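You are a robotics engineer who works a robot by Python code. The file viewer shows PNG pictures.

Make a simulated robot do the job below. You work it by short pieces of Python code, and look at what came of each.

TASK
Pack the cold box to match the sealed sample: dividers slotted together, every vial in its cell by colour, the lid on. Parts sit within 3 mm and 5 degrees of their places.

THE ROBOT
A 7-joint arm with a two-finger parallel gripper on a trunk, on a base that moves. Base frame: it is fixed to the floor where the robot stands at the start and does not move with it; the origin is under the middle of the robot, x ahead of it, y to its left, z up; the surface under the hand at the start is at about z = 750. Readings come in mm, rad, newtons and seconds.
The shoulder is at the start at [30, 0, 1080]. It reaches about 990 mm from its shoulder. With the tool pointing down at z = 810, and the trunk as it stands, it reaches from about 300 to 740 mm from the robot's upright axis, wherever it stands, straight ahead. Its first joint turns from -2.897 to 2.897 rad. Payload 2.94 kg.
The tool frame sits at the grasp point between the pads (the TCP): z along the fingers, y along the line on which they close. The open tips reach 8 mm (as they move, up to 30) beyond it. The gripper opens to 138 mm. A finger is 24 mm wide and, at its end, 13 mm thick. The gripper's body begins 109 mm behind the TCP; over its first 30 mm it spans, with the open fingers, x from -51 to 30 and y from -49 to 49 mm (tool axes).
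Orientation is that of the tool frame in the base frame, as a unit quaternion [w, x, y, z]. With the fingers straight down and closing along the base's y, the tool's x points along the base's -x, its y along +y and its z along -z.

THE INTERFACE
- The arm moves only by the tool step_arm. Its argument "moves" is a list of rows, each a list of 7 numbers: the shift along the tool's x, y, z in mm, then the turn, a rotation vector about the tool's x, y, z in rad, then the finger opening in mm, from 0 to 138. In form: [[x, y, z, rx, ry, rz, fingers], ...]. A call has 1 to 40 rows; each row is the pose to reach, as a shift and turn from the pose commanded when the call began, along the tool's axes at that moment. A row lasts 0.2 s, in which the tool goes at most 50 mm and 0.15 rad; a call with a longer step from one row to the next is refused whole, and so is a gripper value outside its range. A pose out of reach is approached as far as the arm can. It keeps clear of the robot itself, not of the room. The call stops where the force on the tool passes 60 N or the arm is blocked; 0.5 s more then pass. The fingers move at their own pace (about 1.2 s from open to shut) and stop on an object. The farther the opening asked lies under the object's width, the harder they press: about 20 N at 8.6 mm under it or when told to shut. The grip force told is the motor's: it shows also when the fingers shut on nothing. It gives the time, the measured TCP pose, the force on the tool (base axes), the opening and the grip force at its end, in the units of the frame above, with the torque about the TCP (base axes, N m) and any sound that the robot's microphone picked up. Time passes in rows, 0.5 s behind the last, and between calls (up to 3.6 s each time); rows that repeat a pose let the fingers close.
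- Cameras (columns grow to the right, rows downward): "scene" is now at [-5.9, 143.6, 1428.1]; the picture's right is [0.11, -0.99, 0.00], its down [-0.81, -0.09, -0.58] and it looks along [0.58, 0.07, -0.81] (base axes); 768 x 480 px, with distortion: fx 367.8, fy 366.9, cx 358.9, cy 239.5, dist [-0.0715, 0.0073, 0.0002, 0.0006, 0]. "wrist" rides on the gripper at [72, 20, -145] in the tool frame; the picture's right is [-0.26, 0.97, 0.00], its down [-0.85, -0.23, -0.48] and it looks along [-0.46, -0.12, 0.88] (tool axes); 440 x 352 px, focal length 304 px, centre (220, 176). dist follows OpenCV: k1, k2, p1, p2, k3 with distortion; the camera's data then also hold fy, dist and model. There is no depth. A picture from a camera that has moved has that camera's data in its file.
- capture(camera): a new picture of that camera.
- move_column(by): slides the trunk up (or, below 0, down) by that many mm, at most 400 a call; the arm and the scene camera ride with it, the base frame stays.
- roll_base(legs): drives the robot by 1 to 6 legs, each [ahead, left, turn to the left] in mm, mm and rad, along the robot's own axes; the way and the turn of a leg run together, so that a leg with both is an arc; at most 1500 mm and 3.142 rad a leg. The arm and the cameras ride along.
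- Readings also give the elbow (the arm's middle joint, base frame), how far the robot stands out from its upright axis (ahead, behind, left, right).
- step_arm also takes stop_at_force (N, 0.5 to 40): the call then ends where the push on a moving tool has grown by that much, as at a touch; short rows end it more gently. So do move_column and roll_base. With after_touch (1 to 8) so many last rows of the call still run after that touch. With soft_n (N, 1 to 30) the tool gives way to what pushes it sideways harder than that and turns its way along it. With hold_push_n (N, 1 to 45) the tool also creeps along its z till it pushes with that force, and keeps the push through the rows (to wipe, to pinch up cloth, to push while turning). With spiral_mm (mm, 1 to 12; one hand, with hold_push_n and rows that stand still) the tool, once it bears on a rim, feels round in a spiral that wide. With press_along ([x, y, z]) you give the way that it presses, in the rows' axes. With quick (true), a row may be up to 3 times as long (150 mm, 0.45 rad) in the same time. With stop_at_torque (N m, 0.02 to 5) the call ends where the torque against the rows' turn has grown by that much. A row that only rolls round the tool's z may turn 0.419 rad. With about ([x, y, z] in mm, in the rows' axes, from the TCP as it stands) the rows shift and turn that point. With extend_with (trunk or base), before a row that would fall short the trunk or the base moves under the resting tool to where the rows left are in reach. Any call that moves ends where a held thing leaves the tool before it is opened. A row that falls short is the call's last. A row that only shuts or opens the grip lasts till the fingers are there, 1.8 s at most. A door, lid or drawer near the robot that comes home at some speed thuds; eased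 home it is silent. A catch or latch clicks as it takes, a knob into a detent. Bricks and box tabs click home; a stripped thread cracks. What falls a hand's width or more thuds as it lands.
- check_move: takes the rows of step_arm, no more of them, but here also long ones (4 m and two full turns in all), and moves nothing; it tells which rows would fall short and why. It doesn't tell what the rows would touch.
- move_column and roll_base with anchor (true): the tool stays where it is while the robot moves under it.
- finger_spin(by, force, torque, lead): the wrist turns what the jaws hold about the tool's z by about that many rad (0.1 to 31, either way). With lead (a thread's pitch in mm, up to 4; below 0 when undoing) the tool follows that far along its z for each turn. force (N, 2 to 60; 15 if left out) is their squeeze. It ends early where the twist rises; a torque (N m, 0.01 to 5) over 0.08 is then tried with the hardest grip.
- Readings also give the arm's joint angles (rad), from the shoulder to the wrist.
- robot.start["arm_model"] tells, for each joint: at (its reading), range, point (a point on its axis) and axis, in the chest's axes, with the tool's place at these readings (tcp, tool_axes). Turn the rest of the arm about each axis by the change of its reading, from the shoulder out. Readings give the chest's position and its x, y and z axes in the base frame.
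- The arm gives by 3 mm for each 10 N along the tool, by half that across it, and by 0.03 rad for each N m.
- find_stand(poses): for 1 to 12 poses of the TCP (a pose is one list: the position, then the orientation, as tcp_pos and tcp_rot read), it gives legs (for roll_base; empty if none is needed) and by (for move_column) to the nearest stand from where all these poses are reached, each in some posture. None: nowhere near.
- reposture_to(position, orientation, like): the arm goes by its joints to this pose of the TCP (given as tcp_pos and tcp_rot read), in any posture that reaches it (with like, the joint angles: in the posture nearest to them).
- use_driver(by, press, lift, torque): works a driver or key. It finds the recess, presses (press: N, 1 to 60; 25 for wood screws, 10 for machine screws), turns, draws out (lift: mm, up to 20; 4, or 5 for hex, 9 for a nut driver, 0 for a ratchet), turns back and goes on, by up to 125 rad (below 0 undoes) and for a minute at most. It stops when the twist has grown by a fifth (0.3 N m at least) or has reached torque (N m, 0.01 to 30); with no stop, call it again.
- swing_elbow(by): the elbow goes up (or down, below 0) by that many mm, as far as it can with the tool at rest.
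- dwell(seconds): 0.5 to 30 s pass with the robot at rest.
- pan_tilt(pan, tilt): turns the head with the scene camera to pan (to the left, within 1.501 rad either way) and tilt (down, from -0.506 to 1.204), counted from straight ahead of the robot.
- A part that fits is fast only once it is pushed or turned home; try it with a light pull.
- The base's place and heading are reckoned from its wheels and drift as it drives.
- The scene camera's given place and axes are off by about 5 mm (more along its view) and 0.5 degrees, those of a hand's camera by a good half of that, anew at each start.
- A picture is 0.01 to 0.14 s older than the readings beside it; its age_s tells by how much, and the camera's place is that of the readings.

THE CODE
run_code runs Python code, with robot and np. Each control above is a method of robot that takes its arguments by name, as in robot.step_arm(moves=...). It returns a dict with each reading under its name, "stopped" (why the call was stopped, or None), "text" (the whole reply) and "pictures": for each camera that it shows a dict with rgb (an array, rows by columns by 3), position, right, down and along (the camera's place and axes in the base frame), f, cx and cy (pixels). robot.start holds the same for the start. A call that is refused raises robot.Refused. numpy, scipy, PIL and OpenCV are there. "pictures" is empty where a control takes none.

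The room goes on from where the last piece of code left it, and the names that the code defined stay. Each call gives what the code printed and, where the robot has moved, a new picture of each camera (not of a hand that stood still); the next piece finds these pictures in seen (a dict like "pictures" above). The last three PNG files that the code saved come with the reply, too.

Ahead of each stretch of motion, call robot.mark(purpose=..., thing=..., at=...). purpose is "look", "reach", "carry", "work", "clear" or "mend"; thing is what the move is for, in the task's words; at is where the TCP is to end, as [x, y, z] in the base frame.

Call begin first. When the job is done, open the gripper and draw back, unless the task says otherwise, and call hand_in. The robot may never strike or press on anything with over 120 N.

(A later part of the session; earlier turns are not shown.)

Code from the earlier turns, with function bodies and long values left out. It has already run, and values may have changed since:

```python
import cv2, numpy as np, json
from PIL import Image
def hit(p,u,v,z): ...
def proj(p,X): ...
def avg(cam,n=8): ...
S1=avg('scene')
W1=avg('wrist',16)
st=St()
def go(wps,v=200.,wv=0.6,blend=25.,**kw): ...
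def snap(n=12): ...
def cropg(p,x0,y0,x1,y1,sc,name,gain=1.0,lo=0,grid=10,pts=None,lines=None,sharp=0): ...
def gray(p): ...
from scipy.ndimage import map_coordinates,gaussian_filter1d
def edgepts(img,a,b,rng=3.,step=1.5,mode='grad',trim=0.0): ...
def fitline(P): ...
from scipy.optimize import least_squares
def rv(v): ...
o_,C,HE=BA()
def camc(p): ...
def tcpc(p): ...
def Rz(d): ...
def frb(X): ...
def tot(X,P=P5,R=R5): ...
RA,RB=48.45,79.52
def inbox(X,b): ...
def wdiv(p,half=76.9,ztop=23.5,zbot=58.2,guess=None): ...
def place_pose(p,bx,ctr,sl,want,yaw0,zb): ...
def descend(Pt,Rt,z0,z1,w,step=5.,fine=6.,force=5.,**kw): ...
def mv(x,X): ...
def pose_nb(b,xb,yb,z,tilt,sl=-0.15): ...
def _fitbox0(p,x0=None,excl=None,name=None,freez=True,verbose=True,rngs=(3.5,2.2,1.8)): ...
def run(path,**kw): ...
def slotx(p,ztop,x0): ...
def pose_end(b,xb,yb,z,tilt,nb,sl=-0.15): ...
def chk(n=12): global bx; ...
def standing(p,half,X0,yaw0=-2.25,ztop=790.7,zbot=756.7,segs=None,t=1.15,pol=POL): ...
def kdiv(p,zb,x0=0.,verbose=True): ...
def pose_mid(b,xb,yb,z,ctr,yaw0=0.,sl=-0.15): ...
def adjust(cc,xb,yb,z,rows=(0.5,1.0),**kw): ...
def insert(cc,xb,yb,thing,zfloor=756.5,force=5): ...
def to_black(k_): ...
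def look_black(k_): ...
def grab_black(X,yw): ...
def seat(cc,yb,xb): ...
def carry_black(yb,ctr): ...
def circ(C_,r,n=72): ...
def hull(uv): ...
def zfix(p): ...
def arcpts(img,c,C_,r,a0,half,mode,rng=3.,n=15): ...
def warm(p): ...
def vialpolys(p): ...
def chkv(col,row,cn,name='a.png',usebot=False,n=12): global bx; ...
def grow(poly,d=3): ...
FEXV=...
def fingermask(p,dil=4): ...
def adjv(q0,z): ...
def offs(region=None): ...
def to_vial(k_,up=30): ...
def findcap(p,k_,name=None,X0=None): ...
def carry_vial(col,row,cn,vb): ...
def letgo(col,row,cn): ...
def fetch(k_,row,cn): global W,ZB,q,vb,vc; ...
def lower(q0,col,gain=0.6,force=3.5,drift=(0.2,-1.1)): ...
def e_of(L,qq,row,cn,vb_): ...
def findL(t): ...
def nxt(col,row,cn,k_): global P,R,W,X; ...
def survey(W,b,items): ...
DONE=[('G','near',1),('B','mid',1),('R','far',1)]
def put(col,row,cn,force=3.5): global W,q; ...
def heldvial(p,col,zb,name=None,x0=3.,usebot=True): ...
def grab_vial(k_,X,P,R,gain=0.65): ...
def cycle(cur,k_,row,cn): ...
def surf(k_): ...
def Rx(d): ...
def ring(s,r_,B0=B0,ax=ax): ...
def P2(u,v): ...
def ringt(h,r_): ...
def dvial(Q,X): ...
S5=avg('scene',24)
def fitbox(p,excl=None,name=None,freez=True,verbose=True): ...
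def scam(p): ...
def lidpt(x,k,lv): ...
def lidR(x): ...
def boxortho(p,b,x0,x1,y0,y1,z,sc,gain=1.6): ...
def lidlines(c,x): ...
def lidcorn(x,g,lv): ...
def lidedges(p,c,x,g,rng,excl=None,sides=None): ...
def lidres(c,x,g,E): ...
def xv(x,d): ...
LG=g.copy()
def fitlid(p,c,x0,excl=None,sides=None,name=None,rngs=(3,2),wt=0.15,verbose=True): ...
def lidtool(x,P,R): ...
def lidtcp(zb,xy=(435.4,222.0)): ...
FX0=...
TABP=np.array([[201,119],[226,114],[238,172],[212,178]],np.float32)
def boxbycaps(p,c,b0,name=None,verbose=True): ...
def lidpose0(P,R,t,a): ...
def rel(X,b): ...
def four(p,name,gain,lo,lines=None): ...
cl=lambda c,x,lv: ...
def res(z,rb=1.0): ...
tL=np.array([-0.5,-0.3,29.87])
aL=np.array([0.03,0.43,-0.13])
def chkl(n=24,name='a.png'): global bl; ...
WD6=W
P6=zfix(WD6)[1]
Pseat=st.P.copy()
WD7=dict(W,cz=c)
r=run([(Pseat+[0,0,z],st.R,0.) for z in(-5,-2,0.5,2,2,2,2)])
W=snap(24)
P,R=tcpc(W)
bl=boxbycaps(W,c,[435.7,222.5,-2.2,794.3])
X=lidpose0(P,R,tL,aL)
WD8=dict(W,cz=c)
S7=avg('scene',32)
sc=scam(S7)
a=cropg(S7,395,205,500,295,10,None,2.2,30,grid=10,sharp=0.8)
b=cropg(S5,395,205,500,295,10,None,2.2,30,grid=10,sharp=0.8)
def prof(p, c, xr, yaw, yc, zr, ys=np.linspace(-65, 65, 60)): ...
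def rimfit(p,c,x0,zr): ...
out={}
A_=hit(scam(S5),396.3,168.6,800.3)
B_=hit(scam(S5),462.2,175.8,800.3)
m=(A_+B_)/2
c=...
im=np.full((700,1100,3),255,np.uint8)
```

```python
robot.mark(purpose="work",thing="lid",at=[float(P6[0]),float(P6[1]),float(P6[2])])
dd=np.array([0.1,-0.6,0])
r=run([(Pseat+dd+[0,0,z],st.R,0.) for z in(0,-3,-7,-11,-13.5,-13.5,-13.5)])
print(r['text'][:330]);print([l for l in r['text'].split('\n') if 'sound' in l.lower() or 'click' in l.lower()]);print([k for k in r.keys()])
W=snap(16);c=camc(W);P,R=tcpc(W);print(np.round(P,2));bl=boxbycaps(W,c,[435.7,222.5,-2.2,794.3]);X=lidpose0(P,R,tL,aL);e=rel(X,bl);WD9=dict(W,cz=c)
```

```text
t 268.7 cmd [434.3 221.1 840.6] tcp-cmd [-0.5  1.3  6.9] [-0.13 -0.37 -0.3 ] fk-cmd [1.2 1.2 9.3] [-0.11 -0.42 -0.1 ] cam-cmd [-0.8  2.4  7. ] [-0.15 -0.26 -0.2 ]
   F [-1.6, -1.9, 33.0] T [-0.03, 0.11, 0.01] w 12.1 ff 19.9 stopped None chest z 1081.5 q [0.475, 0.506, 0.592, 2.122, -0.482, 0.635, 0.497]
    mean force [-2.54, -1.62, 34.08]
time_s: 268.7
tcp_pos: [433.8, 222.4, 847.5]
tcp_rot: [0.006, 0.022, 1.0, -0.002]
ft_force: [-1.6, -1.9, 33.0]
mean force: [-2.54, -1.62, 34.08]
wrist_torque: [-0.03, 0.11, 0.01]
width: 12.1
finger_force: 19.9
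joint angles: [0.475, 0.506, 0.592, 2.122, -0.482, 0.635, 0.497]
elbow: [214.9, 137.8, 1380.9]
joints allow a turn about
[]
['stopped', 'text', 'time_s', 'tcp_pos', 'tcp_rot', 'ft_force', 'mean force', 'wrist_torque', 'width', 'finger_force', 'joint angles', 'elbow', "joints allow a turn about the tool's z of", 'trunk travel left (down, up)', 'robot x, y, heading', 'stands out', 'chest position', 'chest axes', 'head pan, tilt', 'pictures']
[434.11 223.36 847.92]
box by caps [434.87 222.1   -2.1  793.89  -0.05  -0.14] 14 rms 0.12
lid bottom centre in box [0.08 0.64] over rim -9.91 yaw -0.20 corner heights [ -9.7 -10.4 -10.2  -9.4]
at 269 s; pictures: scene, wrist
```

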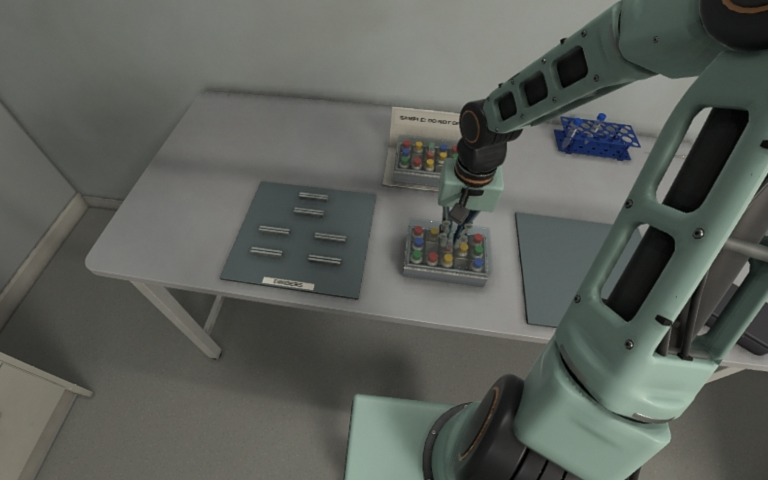

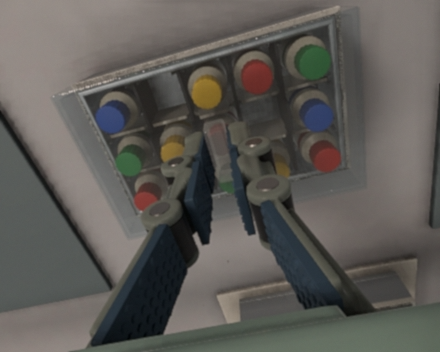

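```python
for lab,p in(('set down',WD6),('23 N',WD7),('pull',WD8),('34 N',WD9)):
    c=camc(p);P,R=tcpc(p);x0=lidpose0(P,R,tL,aL)
    E=lidedges(p,c,x0,LG,2.5,[grow(q_,4) for q_ in FX0],sides=[(1,1),(1,2),(1,3)])
    s=least_squares(lambda z:np.concatenate(lidres(c,np.r_[z[:3],x0[3:5],z[3]],LG,E)),x0[[0,1,2,5]],loss='cauchy',f_scale=0.4);x=np.r_[s.x[:3],x0[3:5],s.x[3]]
    print(lab);lidtool(x,P,R);rel(x,boxbycaps(p,c,[435.4,222.5,-2.2,794.3],verbose=False))
```

```text
set down
top centre in tool [-0.69 -0.12 29.3 ] turn [ 0.03  0.43 -0.24]
lid bottom centre in box [0.59 0.9 ] over rim -8.14 yaw -0.08 corner heights [-7.9 -8.5 -8.4 -7.8]
23 N
top centre in tool [-0.82 -0.03 29.29] turn [ 0.03  0.43 -0.21]
lid bottom centre in box [0.64 0.91] over rim -8.24 yaw -0.13 corner heights [-7.9 -8.7 -8.6 -7.8]
pull
top centre in tool [-0.79 -0.05 29.29] turn [ 0.03  0.43 -0.21]
lid bottom centre in box [-0.07  0.92] over rim -7.24 yaw -0.07 corner heights [-6.6 -7.4 -7.9 -7. ]
34 N
top centre in tool [-0.7  -0.04 28.28] turn [ 0.03  0.43 -0.25]
lid bottom centre in box [0.27 0.91] over rim -8.29 yaw -0.08 corner heights [-8.  -8.8 -8.5 -7.8]
at 269 s; pictures: none, as the robot has not moved
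```

```python
Pe=np.array([410.,215.,975.])
robot.mark(purpose="clear",thing="lid",at=[float(x) for x in Pe])
Pr=Pseat+dd+[0,0,-1.5]
r=run([(Pseat+dd+[0,0,-9],st.R,0.),(Pseat+dd+[0,0,-4.5],st.R,0.),(Pr,st.R,0.),(Pr,st.R,32.)])
if r['stopped'] is None and r['width']>25:
    r=go([(Pr+[0,0,35],st.R,50.,110),(Pe+[0,0,6],st.R,80.,180)],blend=15)
W=snap(24);c=camc(W);WF=dict(W,cz=c)
cropg(W,90,20,330,200,5.5,'a.png',1.7,10,grid=20,sharp=0.8)
S8=avg('scene',32)
cropg(S8,375,115,505,300,6,'b.png',2.0,30,grid=20,sharp=0.8)
```

```text
t 269.8 cmd [434.3 221.1 852.6] tcp-cmd [ 0.  -0.5 -4.1] [-0.12  0.09  0.16] fk-cmd [-1.  -0.1 -4.6] [-0.04  0.08  0.26] cam-cmd [-0.7  0.4 -4.6] [-0.15  0.05  0.19]
   F [0.6, 0.4, 5.0] T [-0.03, -0.02, 0.0] w 31.9 ff 0.0 stopped None chest z 1079.6 q [0.483, 0.503, 0.597, 2.124, -0.475, 0.642, 0.482]
t 271.5 cmd [410. 215. 981.] tcp-cmd [ 1.8 -2.4 -6.8] [-0.01 -0.03  0.16] fk-cmd [ 1.5 -1.6 -7.1] [ 0.01 -0.1   0.15] cam-cmd [ 1.5 -0.6 -6.1] [-0.11 -0.03  0.2 ]
   F [-0.2, -0.3, 0.0] T [-0.02, 0.0, 0.02] w 79.9 ff 0.1 stopped None chest z 1079.7 q [0.679, 0.178, 0.747, 2.091, -0.155, 0.918, 0.194]
at 271 s; pictures: scene, wrist, a.png, b.png
```

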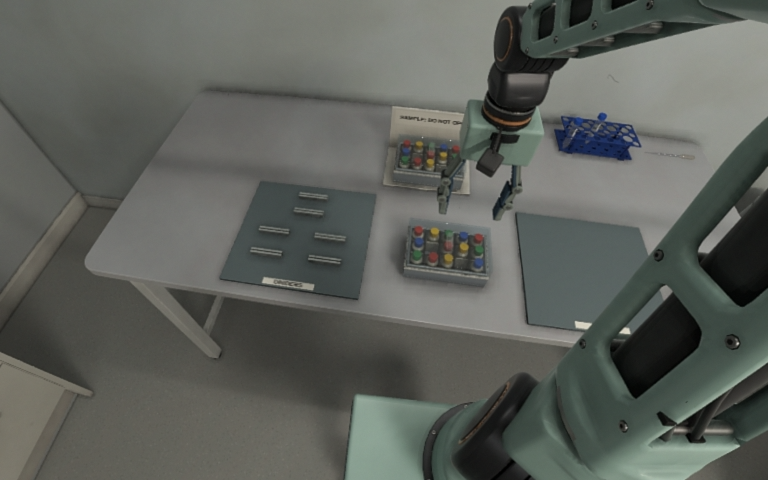

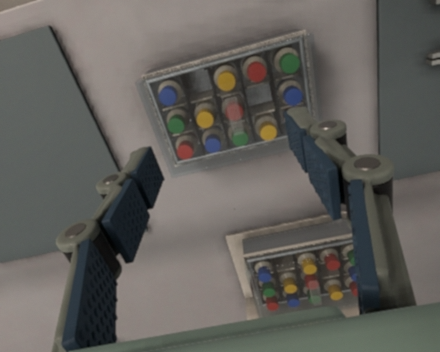

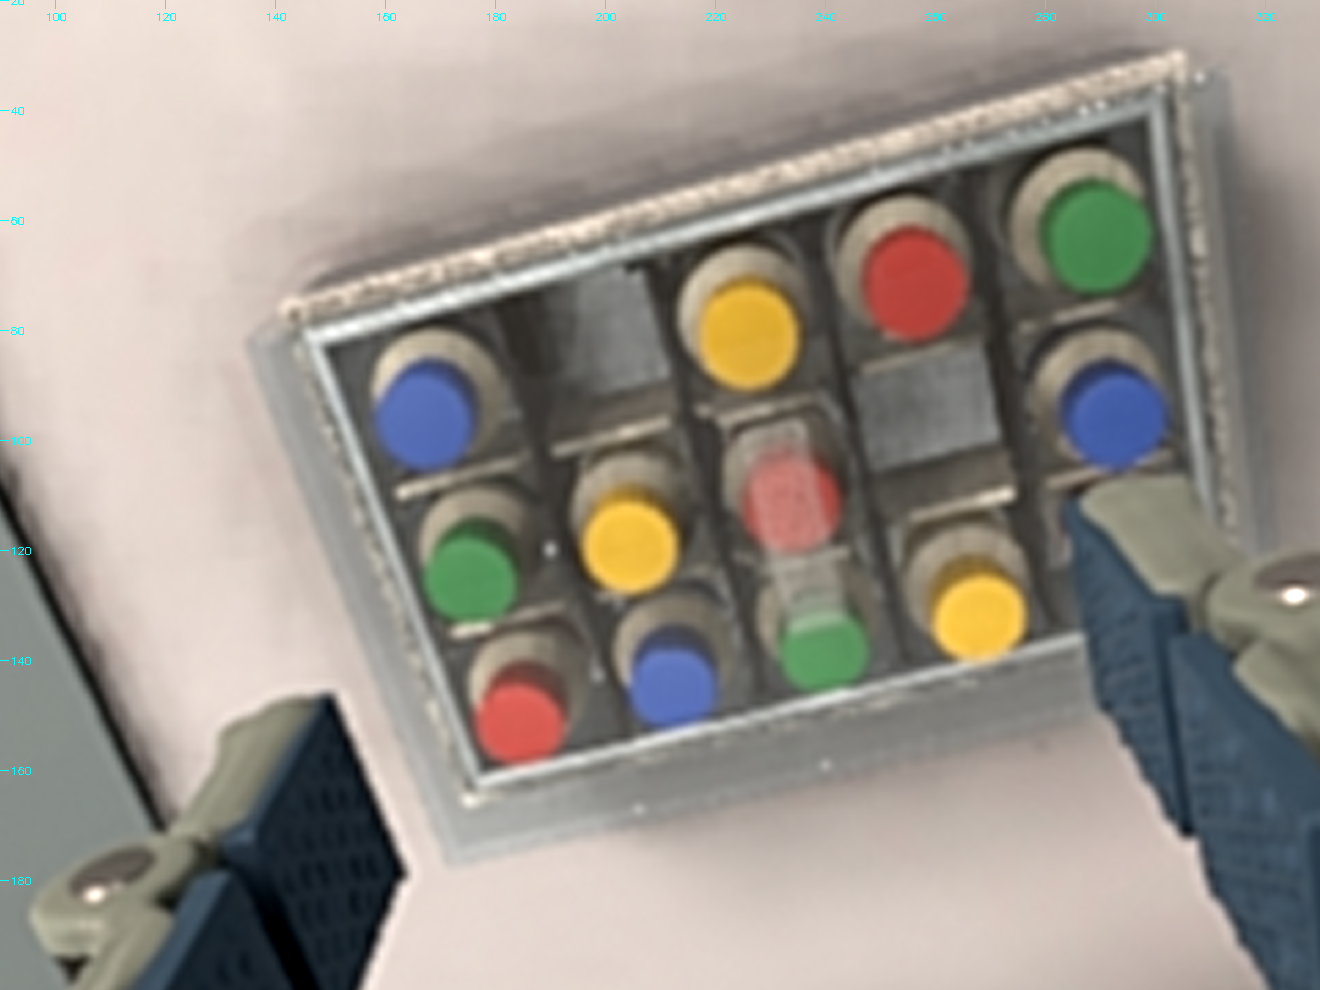

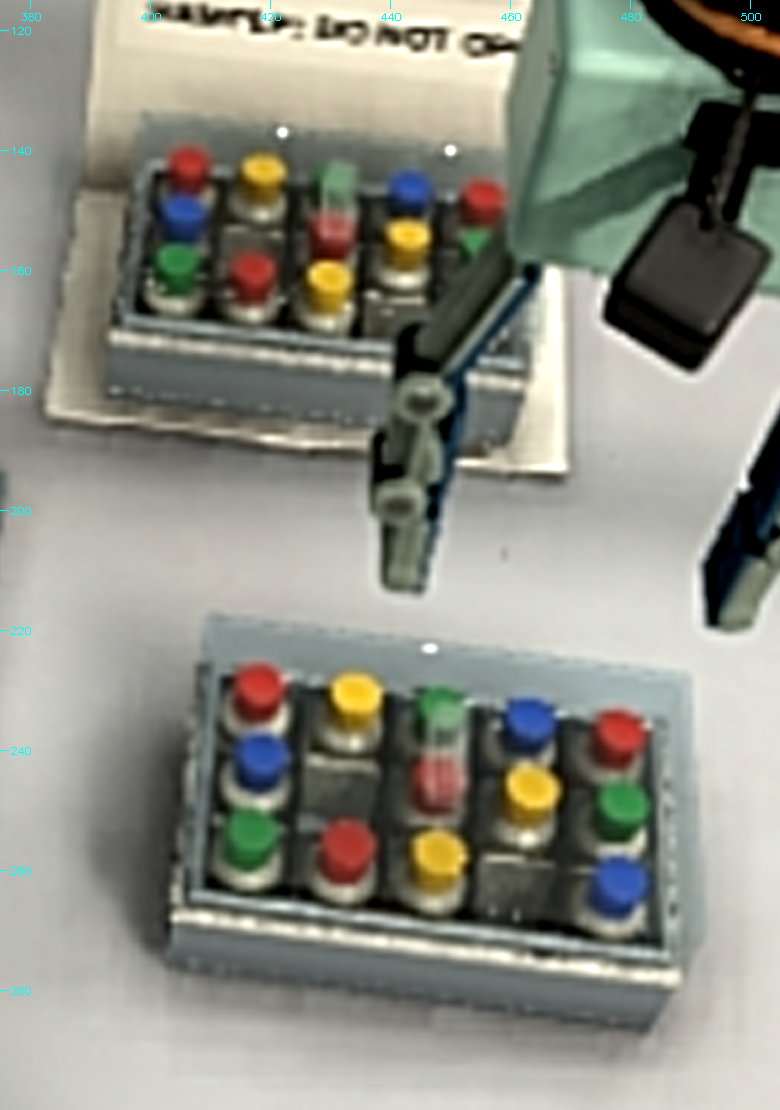

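```python
c=camc(WF);FE=[np.array([[282,108],[306,104],[345,120],[420,300],[360,320],[295,170]],np.float32),np.array([[128,150],[152,143],[166,180],[100,350],[55,240]],np.float32)]
bf=_fitbox0(WF,[435.4,222.3,-2.2,794.3],excl=[grow(q_,4) for q_ in FE]+vialpolys(WF),rngs=(2.0,1.5,1.3))
keep=FEXV;FEXV=FE;survey(WF,bf,DONE);FEXV=keep
keep=FX0,TABP;FX0=FE;TABP=np.array([[226,96],[238,95],[246,134],[232,136]],np.float32);bc=boxbycaps(WF,c,bf);FX0,TABP=keep
x0=np.r_[bf[:2],bf[3]-3.3,0,0,bf[2]+90]
E=lidedges(WF,c,x0,LG,2,[grow(q_,4) for q_ in FE],sides=[(0,0),(1,1),(1,2),(1,3)])
s=least_squares(lambda z:np.concatenate(lidres(c,np.r_[z[:3],0,0,z[3]],LG,E)),x0[[0,1,2,5]],loss='cauchy',f_scale=0.4);rel(np.r_[s.x[:3],0,0,s.x[3]],bf)
sc=scam(S8);x=rimfit(S8,sc,[435.3,222,-2.3],794.3);zs,v=prof(S8,sc,x[0],x[2],x[1],794.3);m_=(zs>-14)&(zs<-1);print('band peak',zs[m_][v[m_].argmax()],'(sample -5.3 to -5.5)')
Image.fromarray(np.vstack([S1['rgb'],S8['rgb']])).save('a.png')
```

```text
box [434.77 221.03  -2.18 795.15] [(101, -0.0), (34, 0.11), (29, -0.19), (53, 0.01)]
survey {('near', 1): ([-0.2, 1.5], 15), ('near', 2): ([-0.6, 0.1], 12), ('far', 2): ([0.4, -0.3], 22), ('near', 3): ([0.6, 0.9], 12), ('mid', 3): ([1.0, 1.0], 17), ('far', 3): ([-0.7, 0.2], 22), ('mid', 4): ([0.8, 0.6], 19), ('far', 4): ([-0.2, 0.8], 23), ('near', 5): ([-0.3, 2.1], 17), ('mid', 5): ([-0.5, 0.3], 21), ('far', 5): ([-0.6, 0.3], 25)}
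box by caps [434.95 221.3   -2.28 794.42  -0.03  -0.37] 20 rms 0.19
lid bottom centre in box [-0.31  1.1 ] over rim -6.85 yaw -0.14 corner heights [-6.8 -6.8 -6.8 -6.8]
band peak -4.75 (sample -5.3 to -5.5)
at 271 s; pictures: a.png
```

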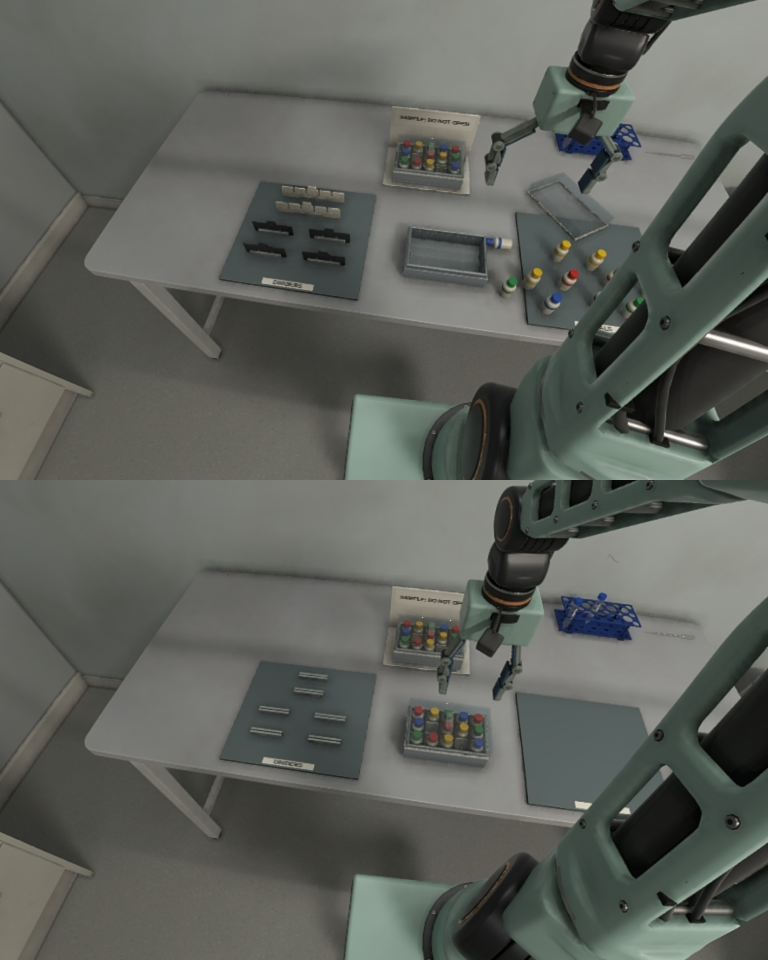

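Request:
hand_in()

```text
Handed in.
```

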